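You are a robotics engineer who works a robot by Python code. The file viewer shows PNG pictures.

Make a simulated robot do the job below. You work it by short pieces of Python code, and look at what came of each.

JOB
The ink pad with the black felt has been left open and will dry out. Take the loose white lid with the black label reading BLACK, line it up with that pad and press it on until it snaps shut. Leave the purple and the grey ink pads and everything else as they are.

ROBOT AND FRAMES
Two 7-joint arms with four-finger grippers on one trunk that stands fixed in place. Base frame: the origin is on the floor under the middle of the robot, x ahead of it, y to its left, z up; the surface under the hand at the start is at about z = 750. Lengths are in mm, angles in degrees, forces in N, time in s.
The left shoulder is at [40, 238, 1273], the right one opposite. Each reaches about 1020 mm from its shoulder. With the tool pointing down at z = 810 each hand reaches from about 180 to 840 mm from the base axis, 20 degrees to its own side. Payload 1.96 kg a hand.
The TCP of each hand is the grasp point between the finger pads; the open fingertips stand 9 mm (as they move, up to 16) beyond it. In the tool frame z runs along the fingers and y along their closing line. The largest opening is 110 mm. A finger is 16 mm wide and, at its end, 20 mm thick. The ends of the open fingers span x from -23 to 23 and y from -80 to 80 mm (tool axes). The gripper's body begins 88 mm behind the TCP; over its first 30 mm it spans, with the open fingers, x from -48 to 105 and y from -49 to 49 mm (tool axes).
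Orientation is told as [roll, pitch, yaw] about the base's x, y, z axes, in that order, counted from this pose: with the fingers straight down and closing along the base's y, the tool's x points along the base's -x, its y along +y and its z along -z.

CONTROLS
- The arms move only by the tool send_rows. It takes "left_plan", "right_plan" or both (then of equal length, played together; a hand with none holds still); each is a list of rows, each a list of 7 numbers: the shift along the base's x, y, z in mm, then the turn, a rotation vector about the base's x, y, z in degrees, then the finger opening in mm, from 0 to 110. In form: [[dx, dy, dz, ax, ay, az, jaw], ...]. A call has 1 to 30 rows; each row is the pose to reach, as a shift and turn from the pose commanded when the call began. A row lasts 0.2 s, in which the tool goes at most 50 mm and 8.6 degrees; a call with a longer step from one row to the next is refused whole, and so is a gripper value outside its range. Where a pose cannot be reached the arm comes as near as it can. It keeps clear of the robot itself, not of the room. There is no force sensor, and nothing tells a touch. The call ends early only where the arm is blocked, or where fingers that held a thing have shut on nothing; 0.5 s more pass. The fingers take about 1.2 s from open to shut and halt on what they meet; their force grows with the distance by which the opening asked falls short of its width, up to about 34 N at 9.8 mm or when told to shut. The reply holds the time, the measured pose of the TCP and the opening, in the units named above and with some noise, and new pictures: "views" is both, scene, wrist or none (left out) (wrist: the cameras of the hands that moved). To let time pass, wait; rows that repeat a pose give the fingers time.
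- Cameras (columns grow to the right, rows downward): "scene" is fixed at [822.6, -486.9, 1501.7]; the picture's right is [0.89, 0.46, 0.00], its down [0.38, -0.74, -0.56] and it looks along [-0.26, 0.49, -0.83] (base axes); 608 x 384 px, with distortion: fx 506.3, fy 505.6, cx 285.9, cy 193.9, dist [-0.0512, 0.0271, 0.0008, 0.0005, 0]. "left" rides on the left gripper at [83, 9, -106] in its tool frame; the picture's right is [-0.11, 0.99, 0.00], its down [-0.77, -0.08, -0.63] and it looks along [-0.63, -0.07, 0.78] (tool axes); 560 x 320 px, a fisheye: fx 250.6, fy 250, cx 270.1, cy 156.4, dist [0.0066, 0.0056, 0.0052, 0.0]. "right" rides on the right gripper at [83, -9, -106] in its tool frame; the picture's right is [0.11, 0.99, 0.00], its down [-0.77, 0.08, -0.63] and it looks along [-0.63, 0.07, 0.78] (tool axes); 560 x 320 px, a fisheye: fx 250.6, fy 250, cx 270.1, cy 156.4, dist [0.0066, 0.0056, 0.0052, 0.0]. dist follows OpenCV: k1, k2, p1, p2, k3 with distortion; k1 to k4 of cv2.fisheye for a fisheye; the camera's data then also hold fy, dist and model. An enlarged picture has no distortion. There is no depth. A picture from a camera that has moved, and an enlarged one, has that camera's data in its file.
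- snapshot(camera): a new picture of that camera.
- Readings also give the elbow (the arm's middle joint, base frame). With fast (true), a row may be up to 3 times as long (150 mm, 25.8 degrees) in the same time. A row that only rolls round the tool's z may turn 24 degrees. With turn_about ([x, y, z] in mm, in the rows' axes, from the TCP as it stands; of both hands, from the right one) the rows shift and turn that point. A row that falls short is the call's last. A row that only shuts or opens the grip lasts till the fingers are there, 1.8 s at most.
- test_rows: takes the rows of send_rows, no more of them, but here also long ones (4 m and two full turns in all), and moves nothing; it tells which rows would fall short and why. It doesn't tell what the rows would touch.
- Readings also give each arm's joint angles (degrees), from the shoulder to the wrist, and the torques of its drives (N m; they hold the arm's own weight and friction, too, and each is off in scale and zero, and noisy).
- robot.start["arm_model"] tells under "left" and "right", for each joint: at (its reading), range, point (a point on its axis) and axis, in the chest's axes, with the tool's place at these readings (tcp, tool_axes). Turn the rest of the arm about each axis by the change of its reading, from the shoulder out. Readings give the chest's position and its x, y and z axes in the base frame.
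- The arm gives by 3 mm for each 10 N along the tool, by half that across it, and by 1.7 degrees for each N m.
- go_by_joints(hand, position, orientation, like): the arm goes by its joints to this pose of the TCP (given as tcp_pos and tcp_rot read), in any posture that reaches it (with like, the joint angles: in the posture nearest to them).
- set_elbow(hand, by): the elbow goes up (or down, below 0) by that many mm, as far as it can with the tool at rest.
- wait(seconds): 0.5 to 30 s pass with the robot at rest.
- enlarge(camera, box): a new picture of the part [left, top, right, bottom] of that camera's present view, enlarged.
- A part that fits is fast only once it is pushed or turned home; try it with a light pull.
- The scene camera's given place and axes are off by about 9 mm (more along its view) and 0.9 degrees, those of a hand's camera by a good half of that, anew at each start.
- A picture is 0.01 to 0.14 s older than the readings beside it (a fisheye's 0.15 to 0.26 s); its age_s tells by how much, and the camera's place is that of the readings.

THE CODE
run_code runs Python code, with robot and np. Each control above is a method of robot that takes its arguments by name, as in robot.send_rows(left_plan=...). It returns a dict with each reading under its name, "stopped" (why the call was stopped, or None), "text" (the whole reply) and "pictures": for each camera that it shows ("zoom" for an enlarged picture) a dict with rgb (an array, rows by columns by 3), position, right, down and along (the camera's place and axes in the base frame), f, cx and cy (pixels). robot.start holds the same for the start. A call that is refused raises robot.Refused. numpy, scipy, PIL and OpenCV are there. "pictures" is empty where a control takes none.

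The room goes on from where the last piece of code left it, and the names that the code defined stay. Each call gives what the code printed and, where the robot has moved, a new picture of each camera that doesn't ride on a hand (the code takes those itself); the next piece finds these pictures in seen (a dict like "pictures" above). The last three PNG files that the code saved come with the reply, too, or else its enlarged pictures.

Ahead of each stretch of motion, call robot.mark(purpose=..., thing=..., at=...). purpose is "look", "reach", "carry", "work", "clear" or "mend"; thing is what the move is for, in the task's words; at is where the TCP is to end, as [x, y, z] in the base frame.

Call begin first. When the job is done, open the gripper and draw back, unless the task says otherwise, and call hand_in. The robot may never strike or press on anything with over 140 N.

Request:
begin()

```text
The code runs in /workdir/runs/start0.
t: 0.0
left_tcp_pos: [580.5, 130.0, 954.9]
left_tcp_rot: [0.1, 0.0, -6.8]
left_finger_gap: 110.0
left_joint angles: [71.1, 30.2, -76.2, 100.5, 115.1, -119.3, 101.0]
left_joint torques: [28.67, 3.8, 11.2, 1.73, -0.5, 0.0, 0.41]
left_elbow: [421.7, 435.8, 1151.7]
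right_tcp_pos: [516.7, -317.9, 968.7]
right_tcp_rot: [0.0, -0.1, -7.0]
right_finger_gap: 110.2
right_joint angles: [68.0, 55.5, -72.6, 114.3, 116.6, -115.3, 101.7]
right_joint torques: [21.24, 6.14, 9.4, 0.61, -0.13, 0.36, -0.13]
right_elbow: [299.7, -587.0, 1178.3]
chest position: [0.7, -0.7, 1273.6]
chest axes: [[1.0, 0.0, 0.0], [0.0, 1.0, 0.0], [0.0, 0.0, 1.0]]
at 0 s; pictures: scene
```

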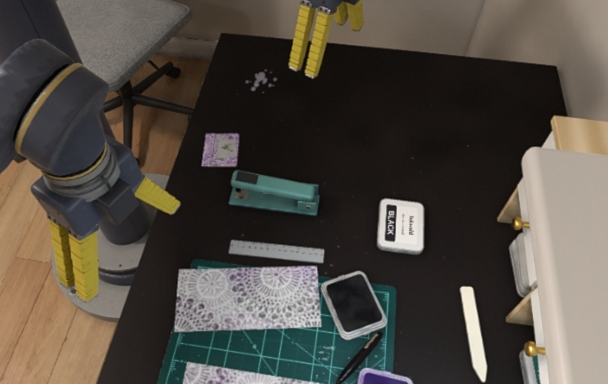

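```python
from PIL import Image
import cv2, json
print(robot.start.keys())
print({k:(v if k!='rgb' else v.shape) for k,v in robot.start['pictures']['scene'].items()})
print(robot.start['arm_model'])
def save(p,name,s=1):
    im=Image.fromarray(p['rgb'])
    if s!=1: im=im.resize((int(im.width*s),int(im.height*s)),Image.LANCZOS)
    im.save(name)
S0=robot.snapshot(camera='scene')['pictures']['scene']
L0=robot.snapshot(camera='left')['pictures']['left']
R0=robot.snapshot(camera='right')['pictures']['right']
save(S0,'s.png',2);save(L0,'l.png',2);save(R0,'r.png',2)
```

```text
dict_keys(['stopped', 'text', 't', 'left_tcp_pos', 'left_tcp_rot', 'left_finger_gap', 'left_joint angles', 'left_joint torques', 'left_elbow', 'right_tcp_pos', 'right_tcp_rot', 'right_finger_gap', 'right_joint angles', 'right_joint torques', 'right_elbow', 'chest position', 'chest axes', 'pictures', 'arm_model'])
{'position': array([ 822.6, -486.9, 1501.7]), 'right': array([0.8864, 0.4628, 0.    ]), 'down': array([ 0.3849, -0.7371, -0.5555]), 'along': array([-0.2571,  0.4924, -0.8315]), 'f': 506.3, 'cx': 285.9, 'cy': 193.9, 'fy': 505.6, 'dist': array([-0.0512,  0.0271,  0.0008,  0.0005,  0.    ]), 'model': 'radial', 'age_s': 0.094, 'rgb': (384, 608, 3)}
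{'left': {'at': [71.09, 30.22, -76.17, 100.48, 115.15, -119.34, 101.04], 'range': [[-66.0, 170.0], [-23.0, 147.0], [-147.0, 147.0], [2.0, 144.0], [-164.0, 164.0], [-164.0, 164.0], [-172.0, 172.0]], 'point': [[40.0, 161.1, 0.0], [40.0, 238.3, 0.0], [148.5, 305.1, -37.2], [419.6, 433.3, -121.7], [491.4, 343.9, -117.5], [580.7, 129.8, -90.0], [580.7, 129.8, -145.0]], 'axis': [[0.0, -1.0, 0.0], [0.3241, 0.0, 0.946], [-0.8175, -0.5033, 0.2801], [-0.2009, -0.2066, -0.9576], [-0.3821, 0.9166, -0.1176], [-0.8242, 0.2662, 0.4998], [-0.0004, 0.0002, 1.0]], 'slides': [False, False, False, False, False, False, False], 'tcp': [580.8, 129.7, -317.9], 'tool_axes': [[-0.9928, 0.1195, -0.0004], [0.1194, 0.9928, -0.0001], [0.0004, -0.0002, -1.0]]}, 'right': {'at': [68.0, 55.52, -72.61, 114.33, 116.63, -115.35, 101.73], 'range': [[-66.0, 170.0], [-23.0, 147.0], [-147.0, 147.0], [2.0, 144.0], [-164.0, 164.0], [-164.0, 164.0], [-172.0, 172.0]], 'point': [[40.0, -161.1, 0.0], [40.0, -238.3, 0.0], [109.7, -347.7, -28.2], [300.1, -585.2, -94.5], [387.9, -511.3, -93.2], [516.4, -317.0, -76.6], [516.5, -317.0, -131.6]], 'axis': [[0.0, -1.0, 0.0], [-0.3747, 0.0, -0.9272], [0.5249, -0.8243, -0.2121], [0.1291, -0.1692, 0.9771], [0.5504, 0.8319, 0.0714], [0.8637, 0.0726, -0.4988], [0.0017, -0.0004, -1.0]], 'slides': [False, False, False, False, False, False, False], 'tcp': [516.8, -317.1, -304.4], 'tool_axes': [[-0.9927, 0.1203, -0.0017], [0.1203, 0.9927, -0.0002], [0.0017, -0.0004, -1.0]]}}
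at 0 s; pictures: s.png, l.png, r.png
```

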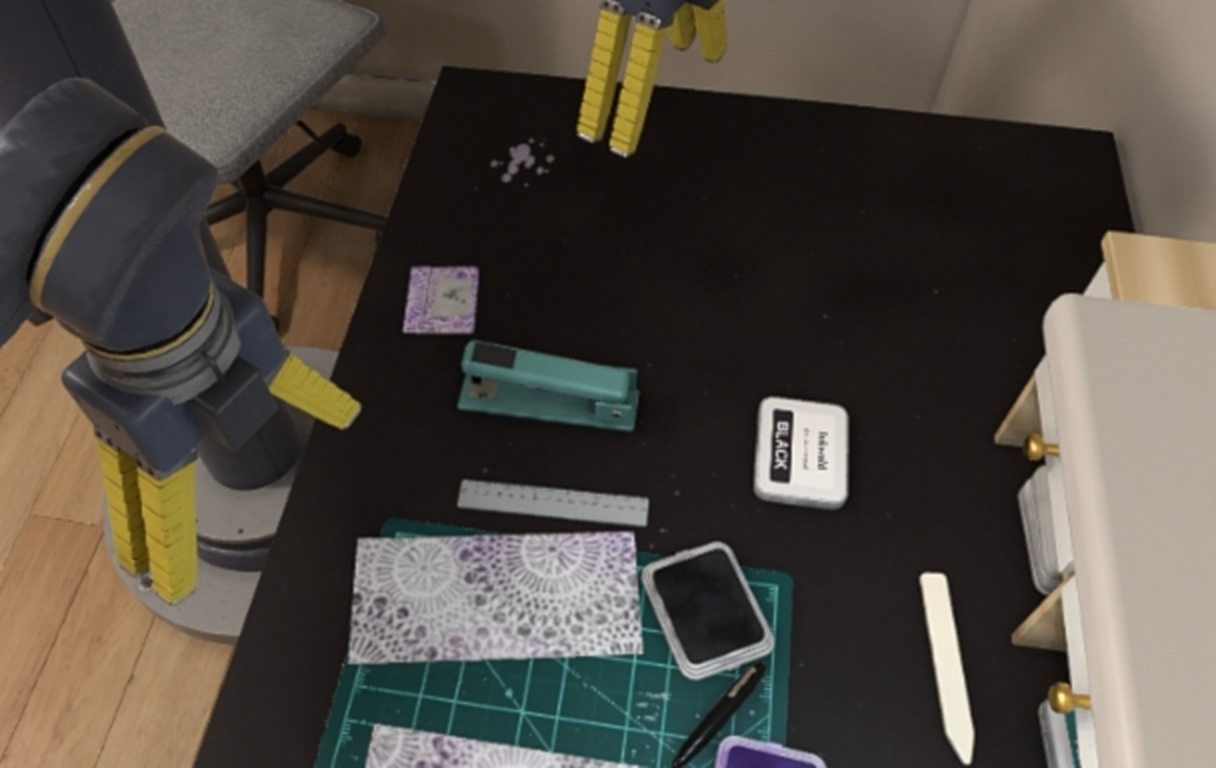

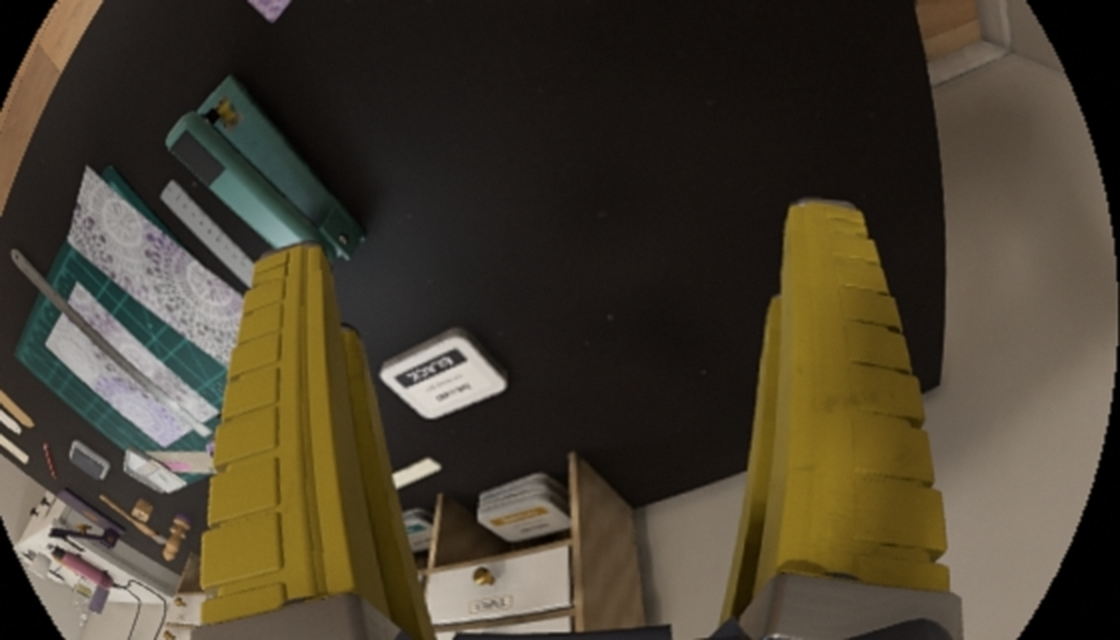

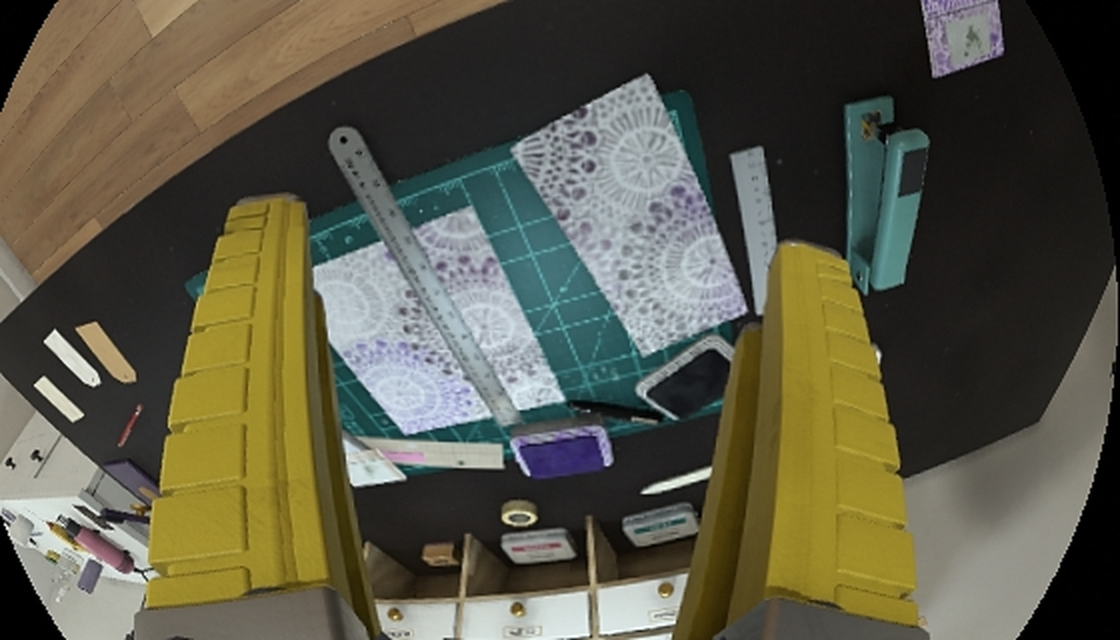

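```python
Zl=robot.enlarge(camera='scene',box=[360,185,444,265])['pictures']['zoom']
Zp=robot.enlarge(camera='scene',box=[310,260,400,350])['pictures']['zoom']
ZLl=robot.enlarge(camera='left',box=[180,150,270,225])['pictures']['zoom']
for z in (Zl,Zp,ZLl): print({k:(v if k!='rgb' else v.shape) for k,v in z.items()})
save(Zl,'a.png');save(Zp,'b.png');save(ZLl,'c.png')
```

```text
{'position': array([ 822.6, -486.9, 1501.7]), 'right': array([0.8864, 0.4628, 0.    ]), 'down': array([ 0.3849, -0.7371, -0.5555]), 'along': array([-0.2571,  0.4924, -0.8315]), 'f': 2414.4, 'cx': -251.9, 'cy': 42.9, 'age_s': 0.094, 'rgb': (384, 608, 3)}
{'position': array([ 822.6, -486.9, 1501.7]), 'right': array([0.8864, 0.4628, 0.    ]), 'down': array([ 0.3849, -0.7371, -0.5555]), 'along': array([-0.2571,  0.4924, -0.8315]), 'f': 2135.9, 'cx': 10.9, 'cy': -279.4, 'age_s': 0.094, 'rgb': (384, 608, 3)}
{'position': array([ 498.5,  147.7, 1059.9]), 'right': array([ 2.222e-01,  9.750e-01, -2.000e-04]), 'down': array([ 0.7564, -0.1723,  0.631 ]), 'along': array([ 0.6152, -0.1403, -0.7758]), 'f': 1454.9, 'cx': 560.6, 'cy': 85.2, 'age_s': 0.191, 'rgb': (560, 560, 3)}
at 0 s; pictures: a.png, b.png, c.png
```

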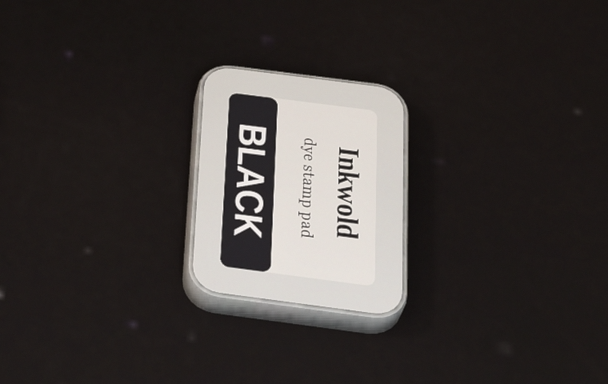

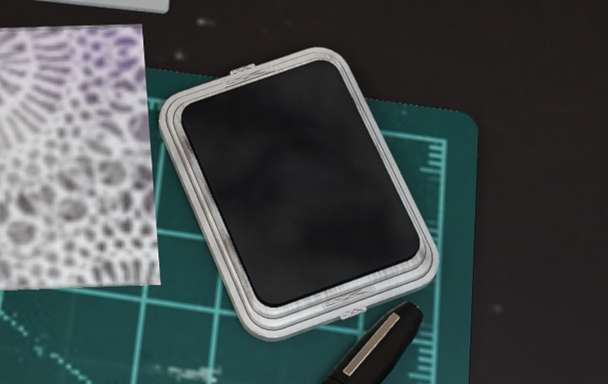

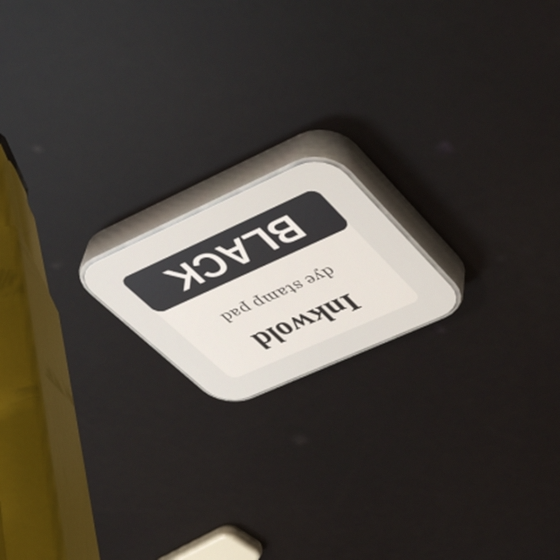

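```python
def ray(p,u,v):
    fx=p['f'];fy=p.get('fy',fx)
    if 'dist' in p and p.get('model') is not None:
        K=np.array([[fx,0,p['cx']],[0,fy,p['cy']],[0,0,1.]])
        pt=np.array([[[u,v]]],float)
        if p['model']=='radial': x,y=cv2.undistortPoints(pt,K,np.array(p['dist'],float))[0,0]
        else: x,y=cv2.fisheye.undistortPoints(pt,K,np.array(p['dist'],float).reshape(4,1))[0,0]
    else: x=(u-p['cx'])/fx;y=(v-p['cy'])/fy
    d=x*np.array(p['right'])+y*np.array(p['down'])+np.array(p['along'])
    return np.array(p['position'],float),d/np.linalg.norm(d)
def onz(p,u,v,z):
    o,d=ray(p,u,v);return o+d*(z-o[2])/d[2]
def proj(p,P):
    P=np.atleast_2d(P)-np.array(p['position'])
    X=np.c_[P@np.array(p['right']),P@np.array(p['down']),P@np.array(p['along'])]
    fx=p['f'];fy=p.get('fy',fx)
    K=np.array([[fx,0,p['cx']],[0,fy,p['cy']],[0,0,1.]])
    if 'dist' in p and p.get('model') is not None:
        if p['model']=='radial': return cv2.projectPoints(X,np.zeros(3),np.zeros(3),K,np.array(p['dist'],float))[0][:,0]
        return cv2.fisheye.projectPoints(X[None],np.zeros(3),np.zeros(3),K,np.array(p['dist'],float).reshape(4,1))[0][0]
    return np.c_[fx*X[:,0]/X[:,2]+p['cx'],fy*X[:,1]/X[:,2]+p['cy']]
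def tri(obs):
    A=np.zeros((3,3));b=np.zeros(3)
    rs=[ray(*o) for o in obs]
    for o,d in rs:
        M=np.eye(3)-np.outer(d,d);A+=M;b+=M@o
    X=np.linalg.solve(A,b)
    return X,[np.linalg.norm(np.cross(X-o,d)) for o,d in rs]
np.set_printoptions(precision=2,suppress=True)
for a,b in [((229,93),(316,186)),((219,267),(121,281)),((270,273),(155,315)),((278,98),(351,226)),((378,110),(421,296)),((376,285),(228,378))]:
    print(tri([(Zl,*a),(ZLl,*b)]), onz(Zl,*a,762), onz(ZLl,*b,762))
for a in [(199,61),(410,86),(408,322),(185,296)]: print('lid',onz(Zl,*a,762))
for a in [(176,105),(337,54),(426,253),(261,313)]: print('felt',onz(Zp,*a,768))
ZRp=robot.enlarge(camera='right',box=[305,155,385,225])['pictures']['zoom']
save(ZRp,'a.png')
Zq=robot.enlarge(camera='right',box=[245,195,325,250])['pictures']['zoom']
save(Zq,'b.png')
Zq2=robot.enlarge(camera='left',box=[10,195,110,260])['pictures']['zoom']
save(Zq2,'c.png')
```

```text
(array([758.86,  16.56, 756.84]), [np.float64(0.5492787514135957), np.float64(0.5492787514135237)]) [758.93  12.61 762.  ] [754.97  19.04 762.  ]
(array([782.22, -53.04, 757.57]), [np.float64(0.6663837681137449), np.float64(0.6663837681136124)]) [781.98 -56.14 762.  ] [778.74 -49.84 762.  ]
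(array([798.38, -48.13, 758.53]), [np.float64(0.010255208073561747), np.float64(0.010255208073455022)]) [798.5  -50.17 762.  ] [794.92 -45.88 762.  ]
(array([775.45,  21.88, 757.96]), [np.float64(0.3414765980133952), np.float64(0.34147659801317093)]) [775.48  18.82 762.  ] [772.09  23.72 762.  ]
(array([809.2 ,  33.52, 757.8 ]), [np.float64(0.14748583683809552), np.float64(0.147485836837877)]) [809.37  30.71 762.  ] [804.72  35.04 762.  ]
(array([832.02, -36.54, 758.9 ]), [np.float64(0.9264435319024279), np.float64(0.9264435319023171)]) [832.62 -37.64 762.  ] [827.56 -34.99 762.  ]
lid [744.11  20.57 762.  ]
lid [816.25  45.95 762.  ]
lid [847.1  -46.17 762.  ]
lid [775.75 -72.15 762.  ]
felt [ 728.62 -175.36  768.  ]
felt [ 773.31 -128.92  768.  ]
felt [ 831.   -185.38  768.  ]
felt [ 787.94 -232.19  768.  ]
at 0 s; pictures: a.png, b.png, c.png
```

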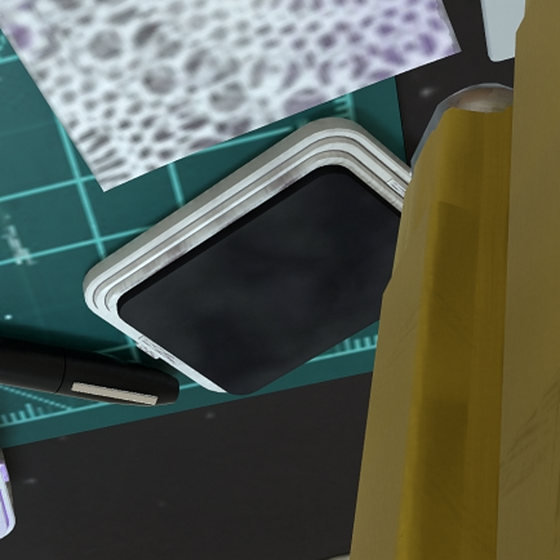

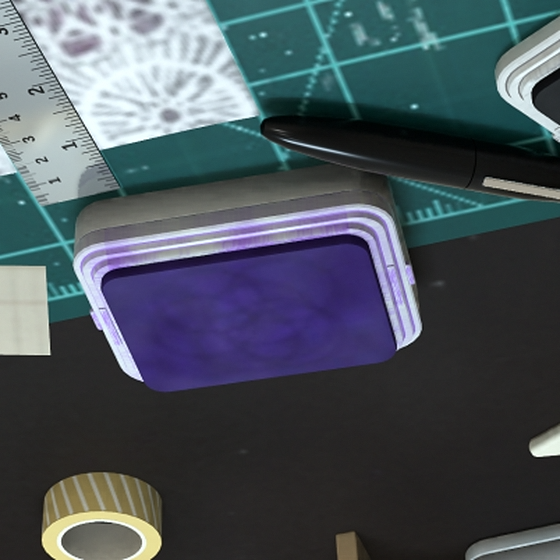

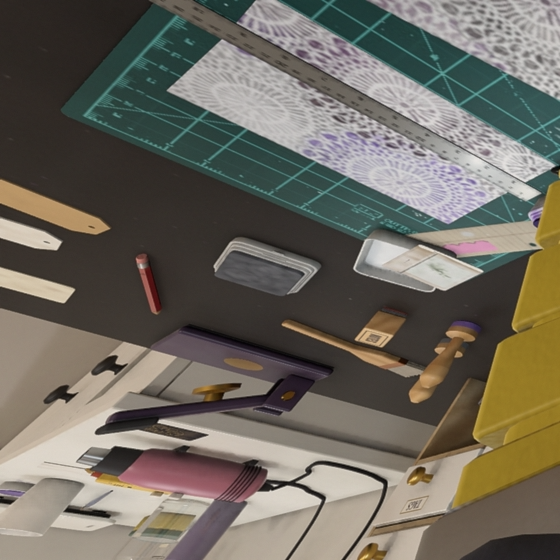

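```python
from scipy.spatial.transform import Rotation as Rot
R00=np.diag([-1.,1,-1])
def Rt(rpy): return Rot.from_euler('xyz',rpy,degrees=True).as_matrix()@R00
def rpy(R): return Rot.from_matrix(R@R00).as_euler('xyz',degrees=True)
st=robot.start
def row(p0,R0,p,R,j): return list(map(float,np.array(p)-p0))+list(map(float,Rot.from_matrix(R@R0.T).as_rotvec(degrees=True)))+[float(j)]
pR=np.array(st['right_tcp_pos']);RR=Rt(st['right_tcp_rot'])
for p,o in [((796,-13,764),(0,0,19)),((796,-13,764),(0,-15,19)),((796,-13,764),(0,-20,19)),((796,-13,764),(0,0,-71)),((780,-180,772),(0,0,-44)),((780,-180,772),(0,-20,46))]:
    r=robot.test_rows(right_plan=[row(pR,RR,p,Rt(o),100)])
    print(p,o,r['text'])
a=robot.enlarge(camera='scene',box=[20,150,200,310])['pictures']['zoom'];save(a,'a.png',1.5)
b=robot.enlarge(camera='scene',box=[265,0,385,85])['pictures']['zoom'];save(b,'b.png',1.5)
ZG=a;ZG2=b
```

```text
(796, -13, 764) (0, 0, 19) right hand would fall short: row 1 (row 1: the arm is stretched; short by 57.0 mm and 4.0 degrees; no clear posture reaches the last pose from here)
(796, -13, 764) (0, -15, 19) every row is in reach
(796, -13, 764) (0, -20, 19) every row is in reach
(796, -13, 764) (0, 0, -71) right hand would fall short: row 1 (row 1: the arm is stretched; short by 57.0 mm and 7.0 degrees; no clear posture reaches the last pose from here)
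(780, -180, 772) (0, 0, -44) every row is in reach
(780, -180, 772) (0, -20, 46) every row is in reach
at 0 s; pictures: scene, a.png, b.png
```

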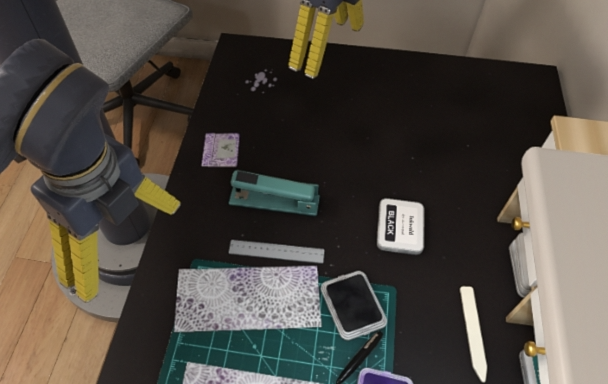

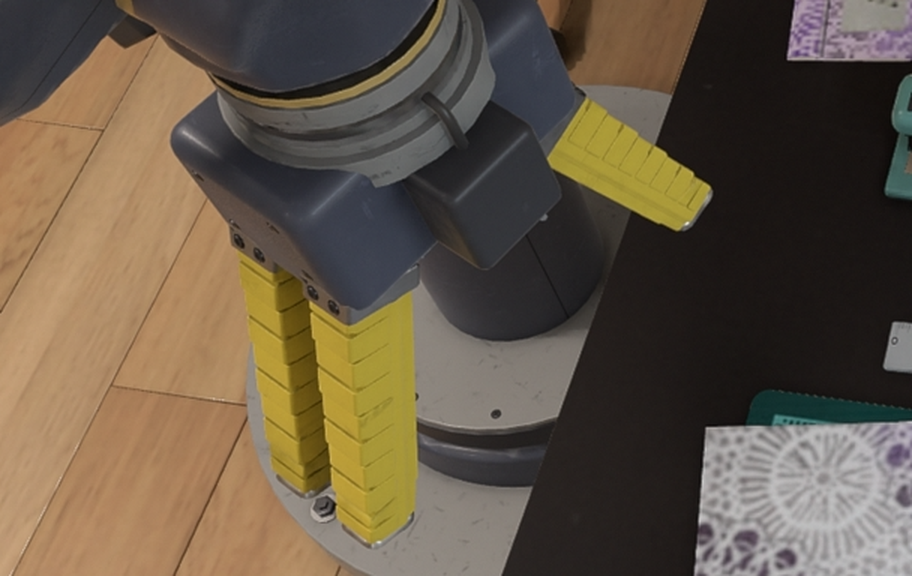

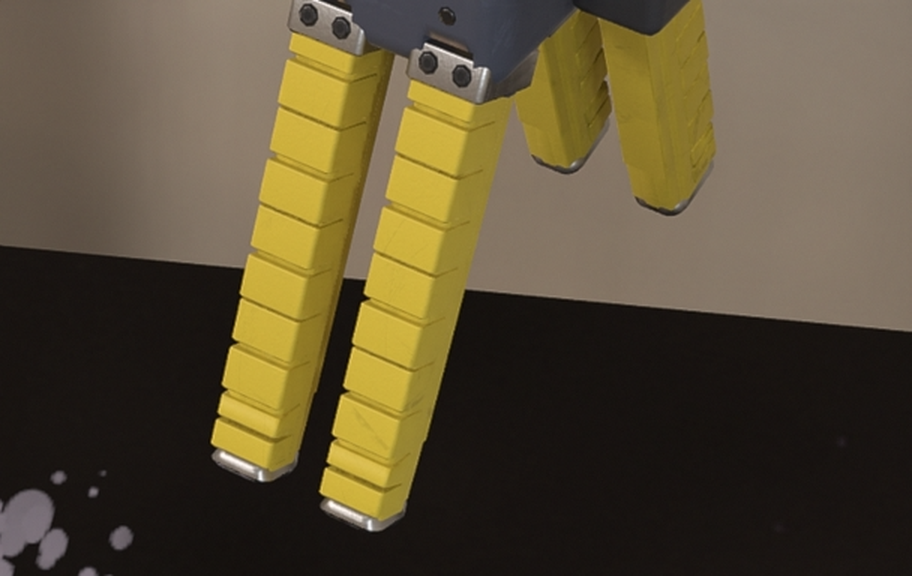

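```python
pL=np.array(st['left_tcp_pos']);RL=Rt(st['left_tcp_rot'])
def ok(hand,p,o):
    p0,R0_=(pR,RR) if hand=='right' else (pL,RL)
    r=robot.test_rows(**{hand+'_plan':[row(p0,R0_,p,Rt(o),100)]})
    return r['text']
for hand in ('right','left'):
    for pit in (-6,-9,-11,-13,-15):
        print(hand,'long',pit,ok(hand,(796,-13,762),(0,pit,19))[-120:])
for pit in (-10,-20,-30,-40):
    print('left short',pit,ok('left',(796,-13,762),(0,pit,-71))[-120:])
for rol in (5,10,13,15):
    print('right short roll',rol,ok('right',(796,-13,762),(rol,0,-71))[-120:])
for z in (770,790,820,860,900):
    print('pad',z,ok('right',(785,-180,z),(0,0,-44))[-120:], '|', ok('right',(795,-180,z),(0,0,-44))[-120:])
```

```text
right long -6 posture reaches the last pose from here; it does with the tool turned by [10.0, -28.0, 0.0] degrees about the base axes)
right long -9 posture reaches the last pose from here; it does with the tool turned by [10.0, -28.0, 0.0] degrees about the base axes)
right long -11 posture reaches the last pose from here; it does with the tool turned by [10.0, -28.0, 0.0] degrees about the base axes)
right long -13 posture reaches the last pose from here; it does with the tool turned by [10.0, -28.0, 0.0] degrees about the base axes)
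right long -15 every row is in reach
left long -6  row 1 (row 1: the arm is stretched; short by 44.0 mm and 3.0 degrees; no clear posture reaches the last pose from here)
left long -9  row 1 (row 1: the arm is stretched; short by 35.0 mm and 3.0 degrees; no clear posture reaches the last pose from here)
left long -11  row 1 (row 1: the arm is stretched; short by 30.0 mm and 2.0 degrees; no clear posture reaches the last pose from here)
left long -13 sture reaches the last pose from here; it does with the tool turned by [-13.0, -27.0, -5.0] degrees about the base axes)
left long -15 sture reaches the last pose from here; it does with the tool turned by [-13.0, -27.0, -5.0] degrees about the base axes)
left short -10  row 1 (row 1: the arm is stretched; short by 39.0 mm and 8.0 degrees; no clear posture reaches the last pose from here)
left short -20  row 1 (row 1: the arm is stretched; short by 22.0 mm and 4.0 degrees; no clear posture reaches the last pose from here)
left short -30 posture reaches the last pose from here; it does with the tool turned by [8.0, -25.0, 15.0] degrees about the base axes)
left short -40 posture reaches the last pose from here; it does with the tool turned by [7.0, -22.0, 19.0] degrees about the base axes)
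right short roll 5  row 1 (row 1: the arm is stretched; short by 38.0 mm and 5.0 degrees; no clear posture reaches the last pose from here)
right short roll 10 posture reaches the last pose from here; it does with the tool turned by [10.0, -28.0, 0.0] degrees about the base axes)
right short roll 13 posture reaches the last pose from here; it does with the tool turned by [10.0, -28.0, 0.0] degrees about the base axes)
right short roll 15 every row is in reach
pad 770 posture reaches the last pose from here; it does with the tool turned by [22.0, -21.0, 0.0] degrees about the base axes) |  posture reaches the last pose from here; it does with the tool turned by [1.0, -30.0, 0.0] degrees about the base axes)
pad 790 every row is in reach |  posture reaches the last pose from here; it does with the tool turned by [1.0, -30.0, 0.0] degrees about the base axes)
pad 820 every row is in reach | every row is in reach
pad 860 every row is in reach | every row is in reach
pad 900 every row is in reach | every row is in reach
at 0 s; pictures: scene
```

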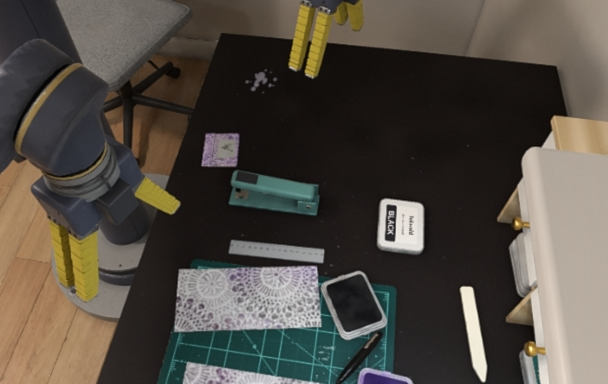

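```python
Zp1=robot.enlarge(camera='scene',box=[335,312,395,350])['pictures']['zoom'];save(Zp1,'a.png',2)
Zp2=robot.enlarge(camera='scene',box=[315,265,375,303])['pictures']['zoom'];save(Zp2,'b.png',2)
ZRp1=robot.enlarge(camera='right',box=[310,180,345,215])['pictures']['zoom'];save(ZRp1,'c.png',2)
```

```text
at 0 s; pictures: a.png, b.png, c.png
```

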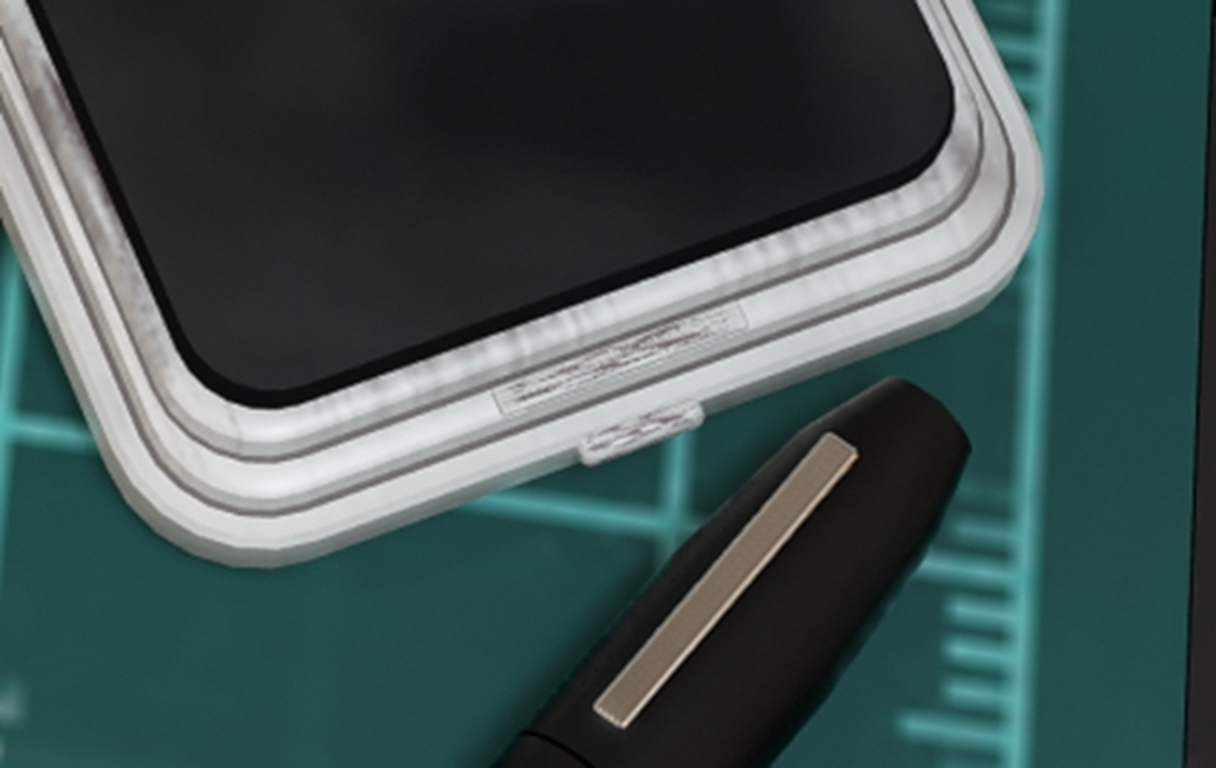

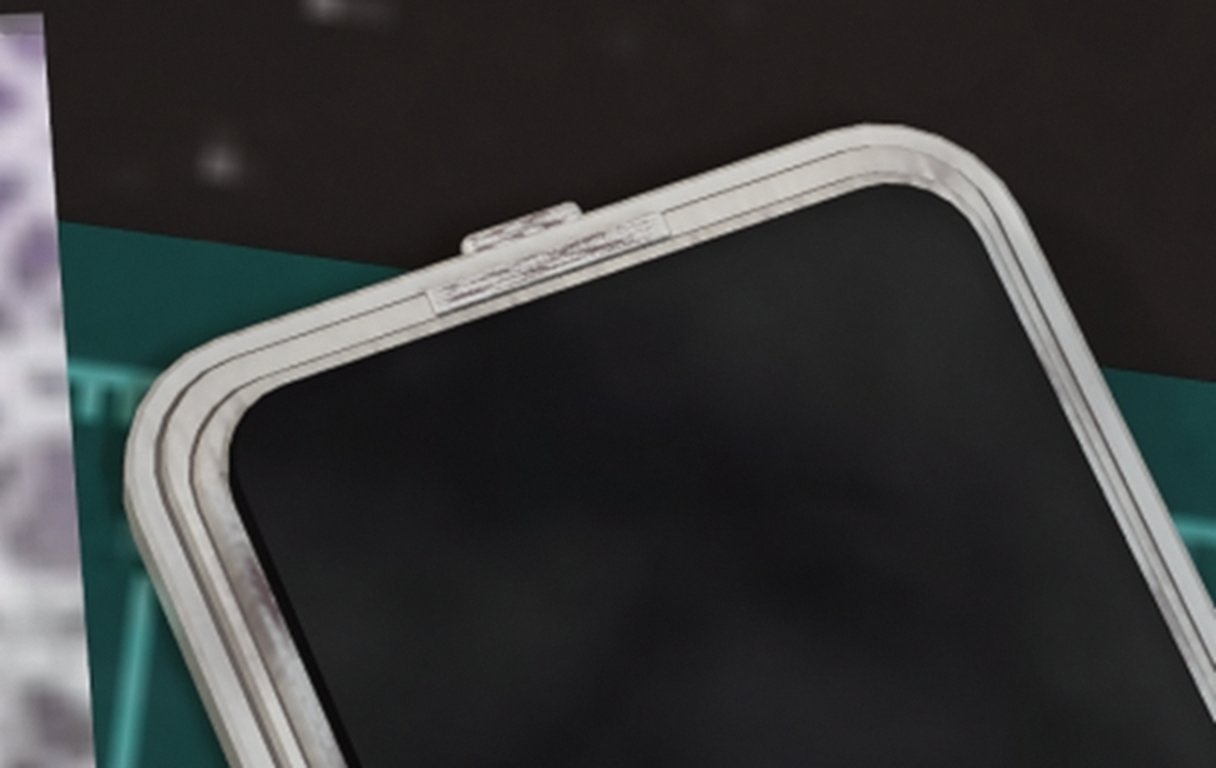

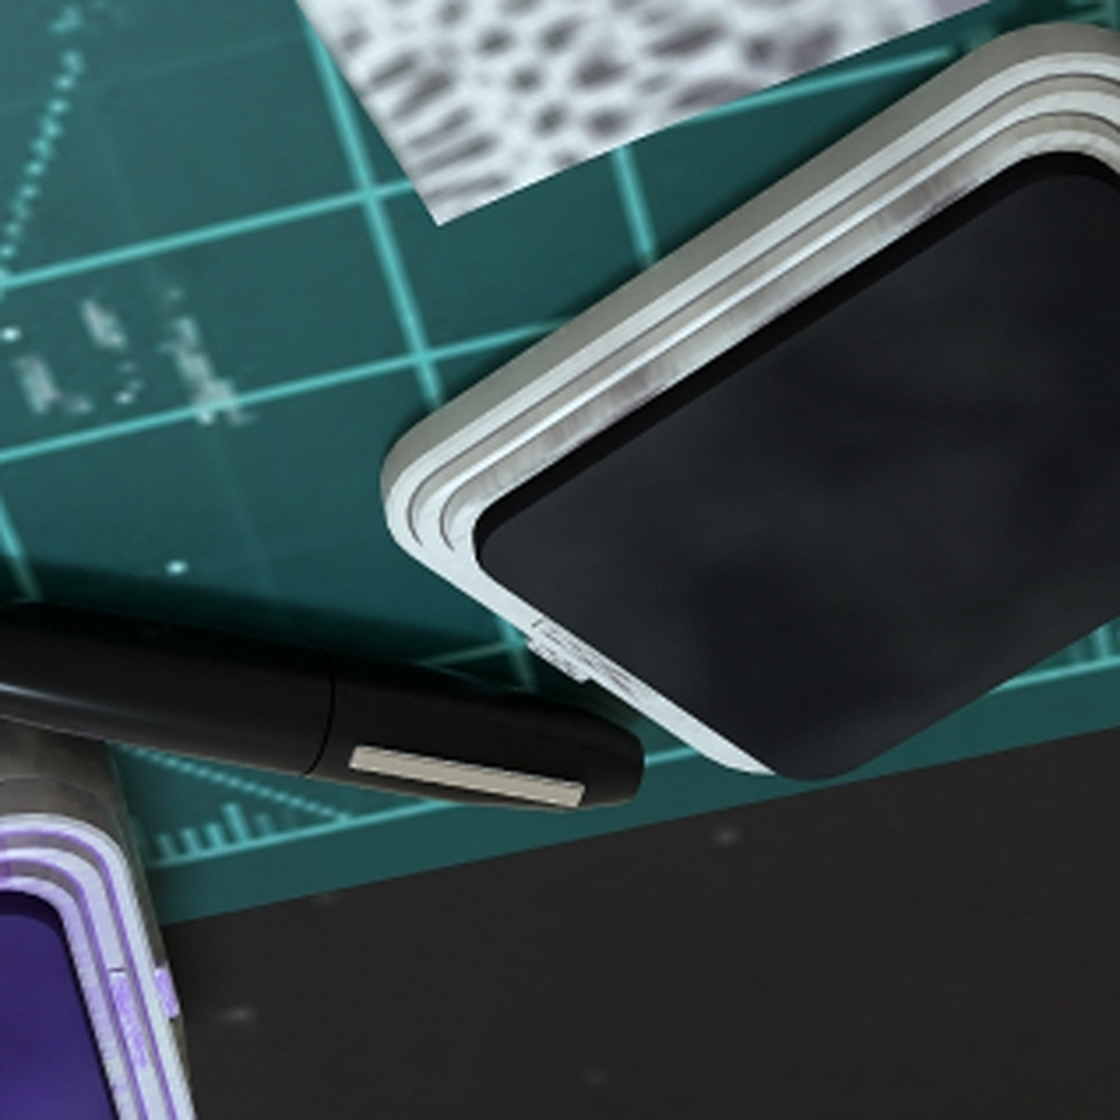

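```python
h=lambda u,v:((u+.5)/2-.5,(v+.5)/2-.5)
print('clip end',tri([(Zp1,*h(840,443)),(ZRp1,*h(583,795))]))
print('clip start',tri([(Zp1,*h(610,718)),(ZRp1,*h(353,757))]))
print('tab corner',tri([(Zp1,*h(588,462)),(ZRp1,*h(528,645))]))
print('catch corner',tri([(Zp1,*h(494,393)),(ZRp1,*h(541,619))]))
print('paper corner',tri([(Zp,160,285),(ZRp1,*h(440,226))]))
print('grid',tri([(Zp,149,327),(ZRp1,*h(370,196))]))
def topview(p,z,x0,x1,y0,y1,s=5):
    xs=np.arange(x0,x1,1/s);ys=np.arange(y1,y0,-1/s)
    X,Y=np.meshgrid(xs,ys);uv=proj(p,np.c_[X.ravel(),Y.ravel(),np.full(X.size,z)]).astype(np.float32)
    im=cv2.remap(p['rgb'],uv[:,0].reshape(X.shape),uv[:,1].reshape(X.shape),cv2.INTER_CUBIC)
    im=im.copy()
    for x in range(int(np.ceil(x0/20))*20,int(x1),20):
        for y in range(int(np.ceil(y0/20))*20,int(y1),20):
            cv2.drawMarker(im,(int((x-x0)*s),int((y1-y)*s)),(255,0,0),cv2.MARKER_CROSS,7)
        cv2.putText(im,str(x),(int((x-x0)*s)-12,12),0,.4,(255,255,0))
    for y in range(int(np.ceil(y0/20))*20,int(y1),20): cv2.putText(im,str(y),(0,int((y1-y)*s)+4),0,.4,(255,255,0))
    return im
Zw=robot.enlarge(camera='scene',box=[290,180,520,384])['pictures']['zoom']
Image.fromarray(topview(Zw,755,620,960,-320,80,2.5)).save('a.png')
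Image.fromarray(topview(Zp,755,700,870,-260,-100,5)).save('b.png')
Image.fromarray(topview(Zl,758,720,880,-90,70,5)).save('c.png')
```

```text
clip end (array([ 829.79, -204.93,  763.65]), [np.float64(4.227070059087221), np.float64(4.227070059087214)])
clip start (array([ 822.63, -232.26,  763.66]), [np.float64(3.8726531923571867), np.float64(3.8726531923572205)])
tab corner (array([ 813.63, -211.8 ,  754.64]), [np.float64(4.128411781782078), np.float64(4.128411781781998)])
catch corner (array([ 805.34, -211.69,  757.89]), [np.float64(3.8331483813699267), np.float64(3.83314838136996)])
paper corner (array([ 750.76, -228.7 ,  749.19]), [np.float64(4.191478078667382), np.float64(4.191478078667424)])
grid (array([ 753.21, -238.13,  740.76]), [np.float64(7.601731854547244), np.float64(7.601731854547246)])
at 0 s; pictures: a.png, b.png, c.png
```

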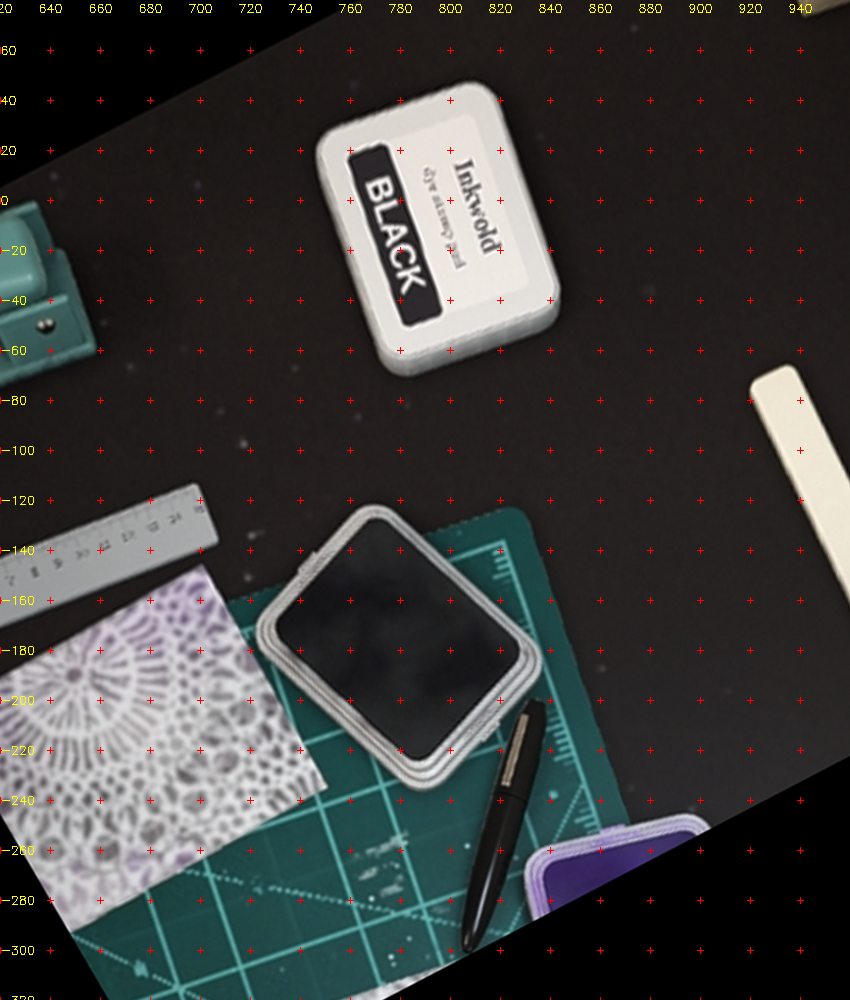

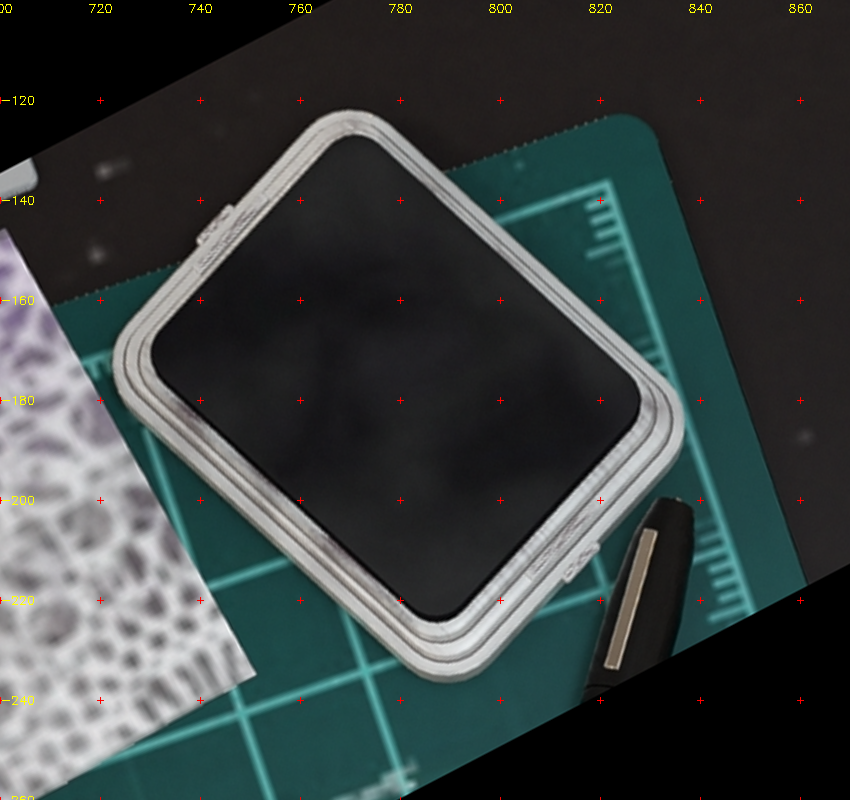

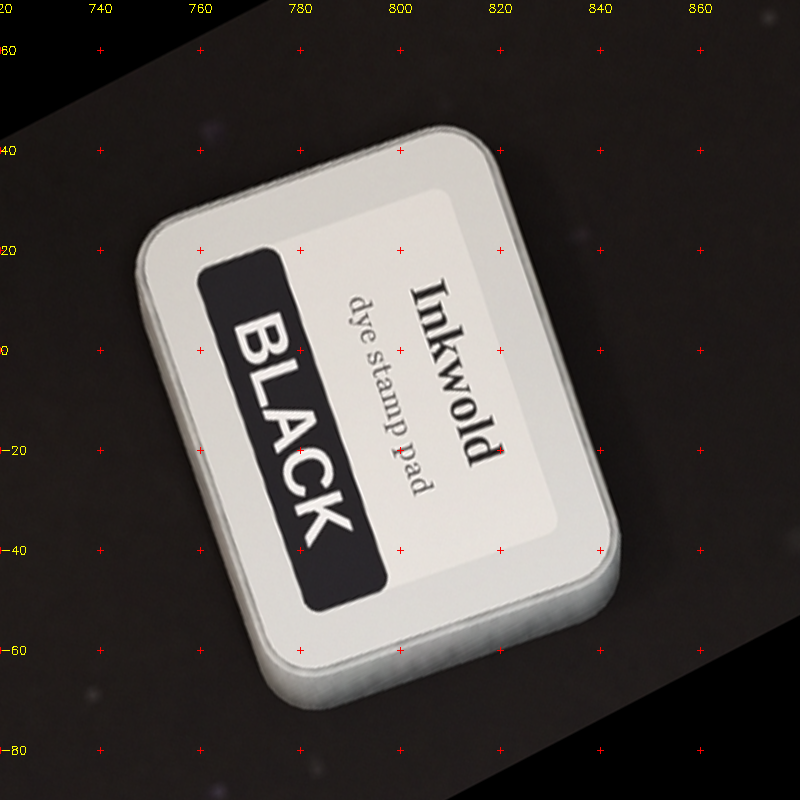

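```python
def sideview(p,ptcp,R,x,y0=-100,y1=100,z0=-80,z1=30,s=6):
    ys=np.arange(y0,y1,1/s);zs=np.arange(z0,z1,1/s)
    Y,Z=np.meshgrid(ys,zs);P=np.c_[np.full(Y.size,x),Y.ravel(),Z.ravel()]@R.T+ptcp
    uv=proj(p,P).astype(np.float32)
    im=cv2.remap(p['rgb'],uv[:,0].reshape(Y.shape),uv[:,1].reshape(Y.shape),cv2.INTER_CUBIC).copy()
    for y in range(y0,y1,10):
        for z in range(z0,z1,10): cv2.drawMarker(im,(int((y-y0)*s),int((z-z0)*s)),(255,0,0),cv2.MARKER_CROSS,7)
        cv2.putText(im,str(y),(int((y-y0)*s)-12,12),0,.4,(0,255,255))
    for z in range(z0,z1,10): cv2.putText(im,str(z),(0,int((z-z0)*s)+4),0,.4,(0,255,255))
    return im
Image.fromarray(sideview(R0,pR,RR,23)).save('a.png')
F1=robot.enlarge(camera='right',box=[100,85,190,175])['pictures']['zoom']
F2=robot.enlarge(camera='right',box=[350,105,440,195])['pictures']['zoom']
Image.fromarray(np.hstack([F1['rgb'],F2['rgb']])).save('b.png')
Image.fromarray(sideview(L0,pL,RL,23)).save('c.png')
```

```text
at 0 s; pictures: a.png, b.png, c.png
```

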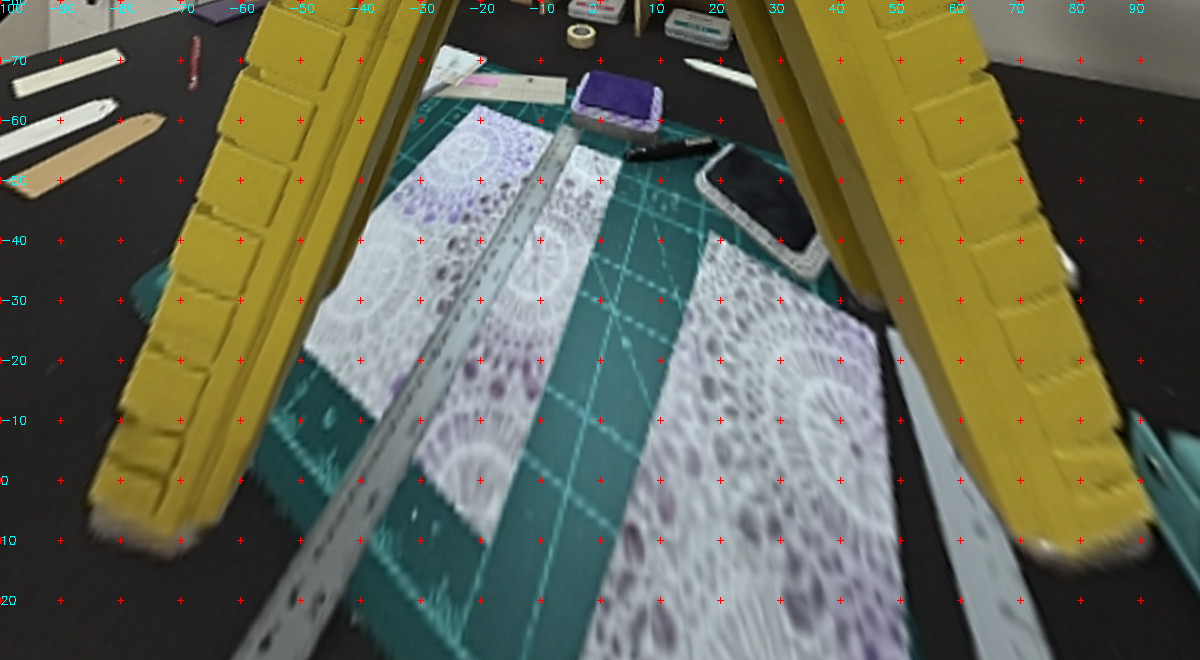

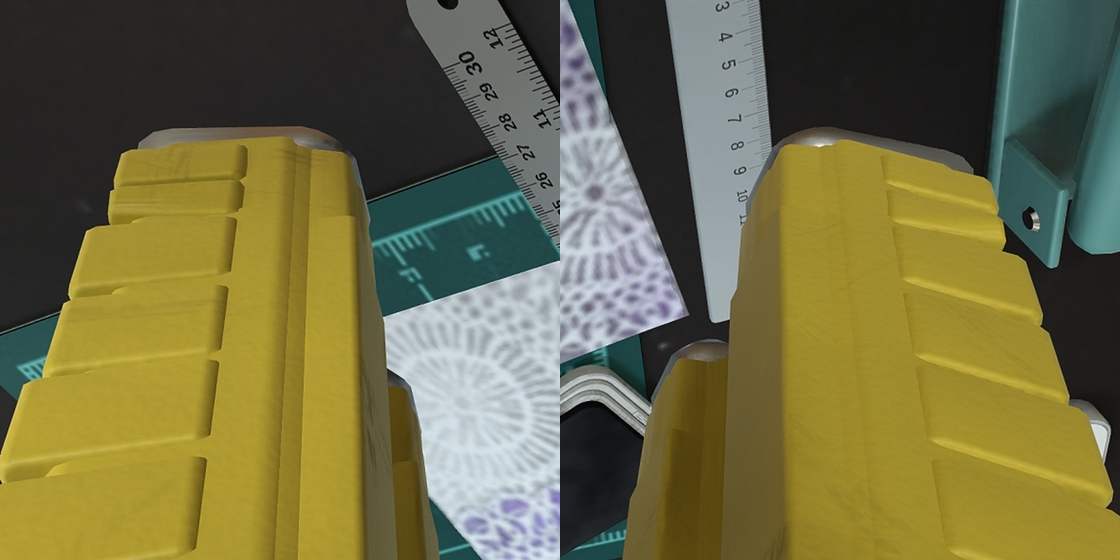

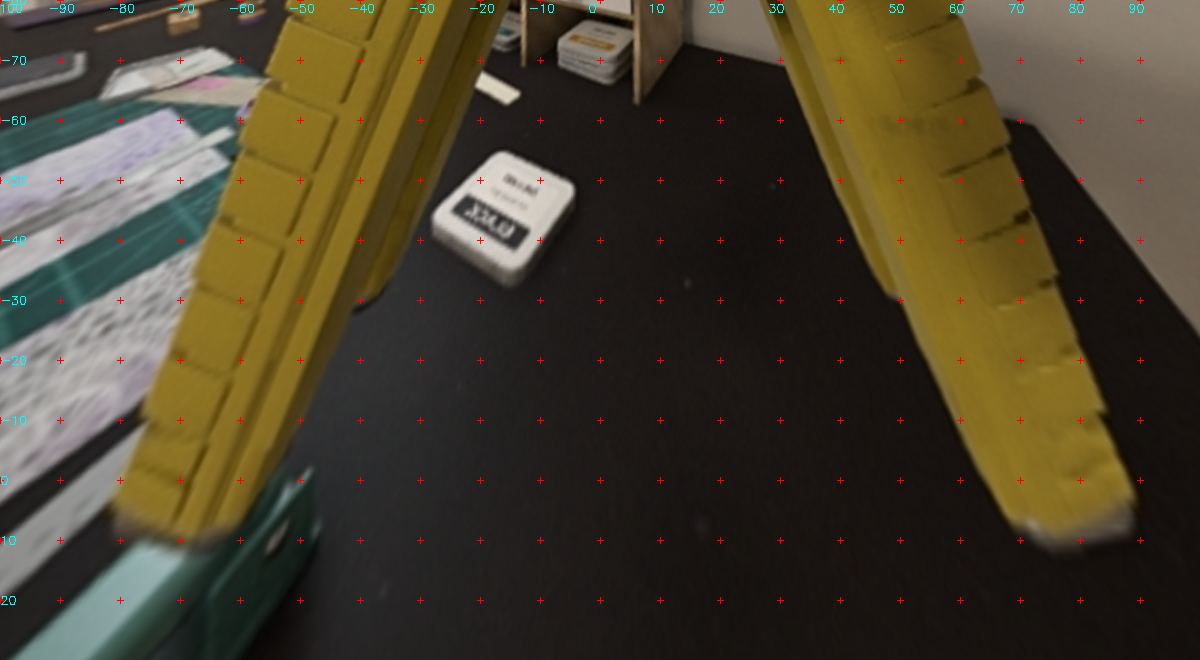

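```python
def tiles(cam,x0,x1,y0,y1,w,hh):
    out=[]
    for x in np.linspace(x0,x1-w,int(np.ceil((x1-x0-w)/(w*.85)))+1):
        for y in np.linspace(y0,y1-hh,int(np.ceil((y1-y0-hh)/(hh*.85)))+1):
            try: out.append(robot.enlarge(camera=cam,box=[int(x),int(y),int(x+w),int(y+hh)])['pictures']['zoom'])
            except robot.Refused as e: print(e)
    return out
def readings(n=10):
    rs=[robot.snapshot(camera='right') for _ in range(n)]
    return rs
r=robot.snapshot(camera='right');print(r.keys(),r['text'])
V={}
V['S0']=dict(cam='scene',full=S0,tiles=tiles('scene',150,510,120,384,120,76))
V['R0']=dict(cam='right',full=R0,tiles=tiles('right',150,500,0,270,100,100))
V['L0']=dict(cam='left',full=L0,tiles=tiles('left',20,330,0,260,100,100))
print({k:len(v['tiles']) for k,v in V.items()})
print([t['position'] for t in V['R0']['tiles']][:5],[t['along']*100 for t in V['R0']['tiles']][:5])
print('stapler hinge top',tri([(S0,314,190),(R0,444,142)]),'front',tri([(S0,233,175),(R0,457,67)]))
for u,pit in ((3,-16),(3,-17),(3,-18),(8,-18),(8,-19),(12,-20)):
    print(u,pit,ok('right',(796+u*.945,-10+u*.33,767),(0,pit,19))[-60:])
```

```text
dict_keys(['stopped', 'text', 'taken', 'pictures']) taken
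{'S0': 16, 'R0': 12, 'L0': 12}
[array([ 433.1, -314.6, 1074.8]), array([ 433.1, -314.6, 1074.8]), array([ 433.1, -314.6, 1074.8]), array([ 433.1, -314.6, 1074.8]), array([ 433.1, -314.6, 1074.8])] [array([ 63.12,  -0.85, -77.55]), array([ 63.12,  -0.85, -77.55]), array([ 63.12,  -0.85, -77.55]), array([ 63.12,  -0.85, -77.55]), array([ 63.12,  -0.85, -77.55])]
stapler hinge top (array([639.17, -31.14, 787.28]), [np.float64(3.0090032422567825), np.float64(3.009003242256813)]) front (array([506.08, -75.63, 803.05]), [np.float64(4.499291809979539), np.float64(4.499291809979576)])
3 -16 every row is in reach
3 -17 every row is in reach
3 -18 every row is in reach
8 -18 every row is in reach
8 -19 every row is in reach
12 -20 every row is in reach
at 0 s; pictures: scene, 093_zoom.png, 094_zoom.png, 095_zoom.png
```

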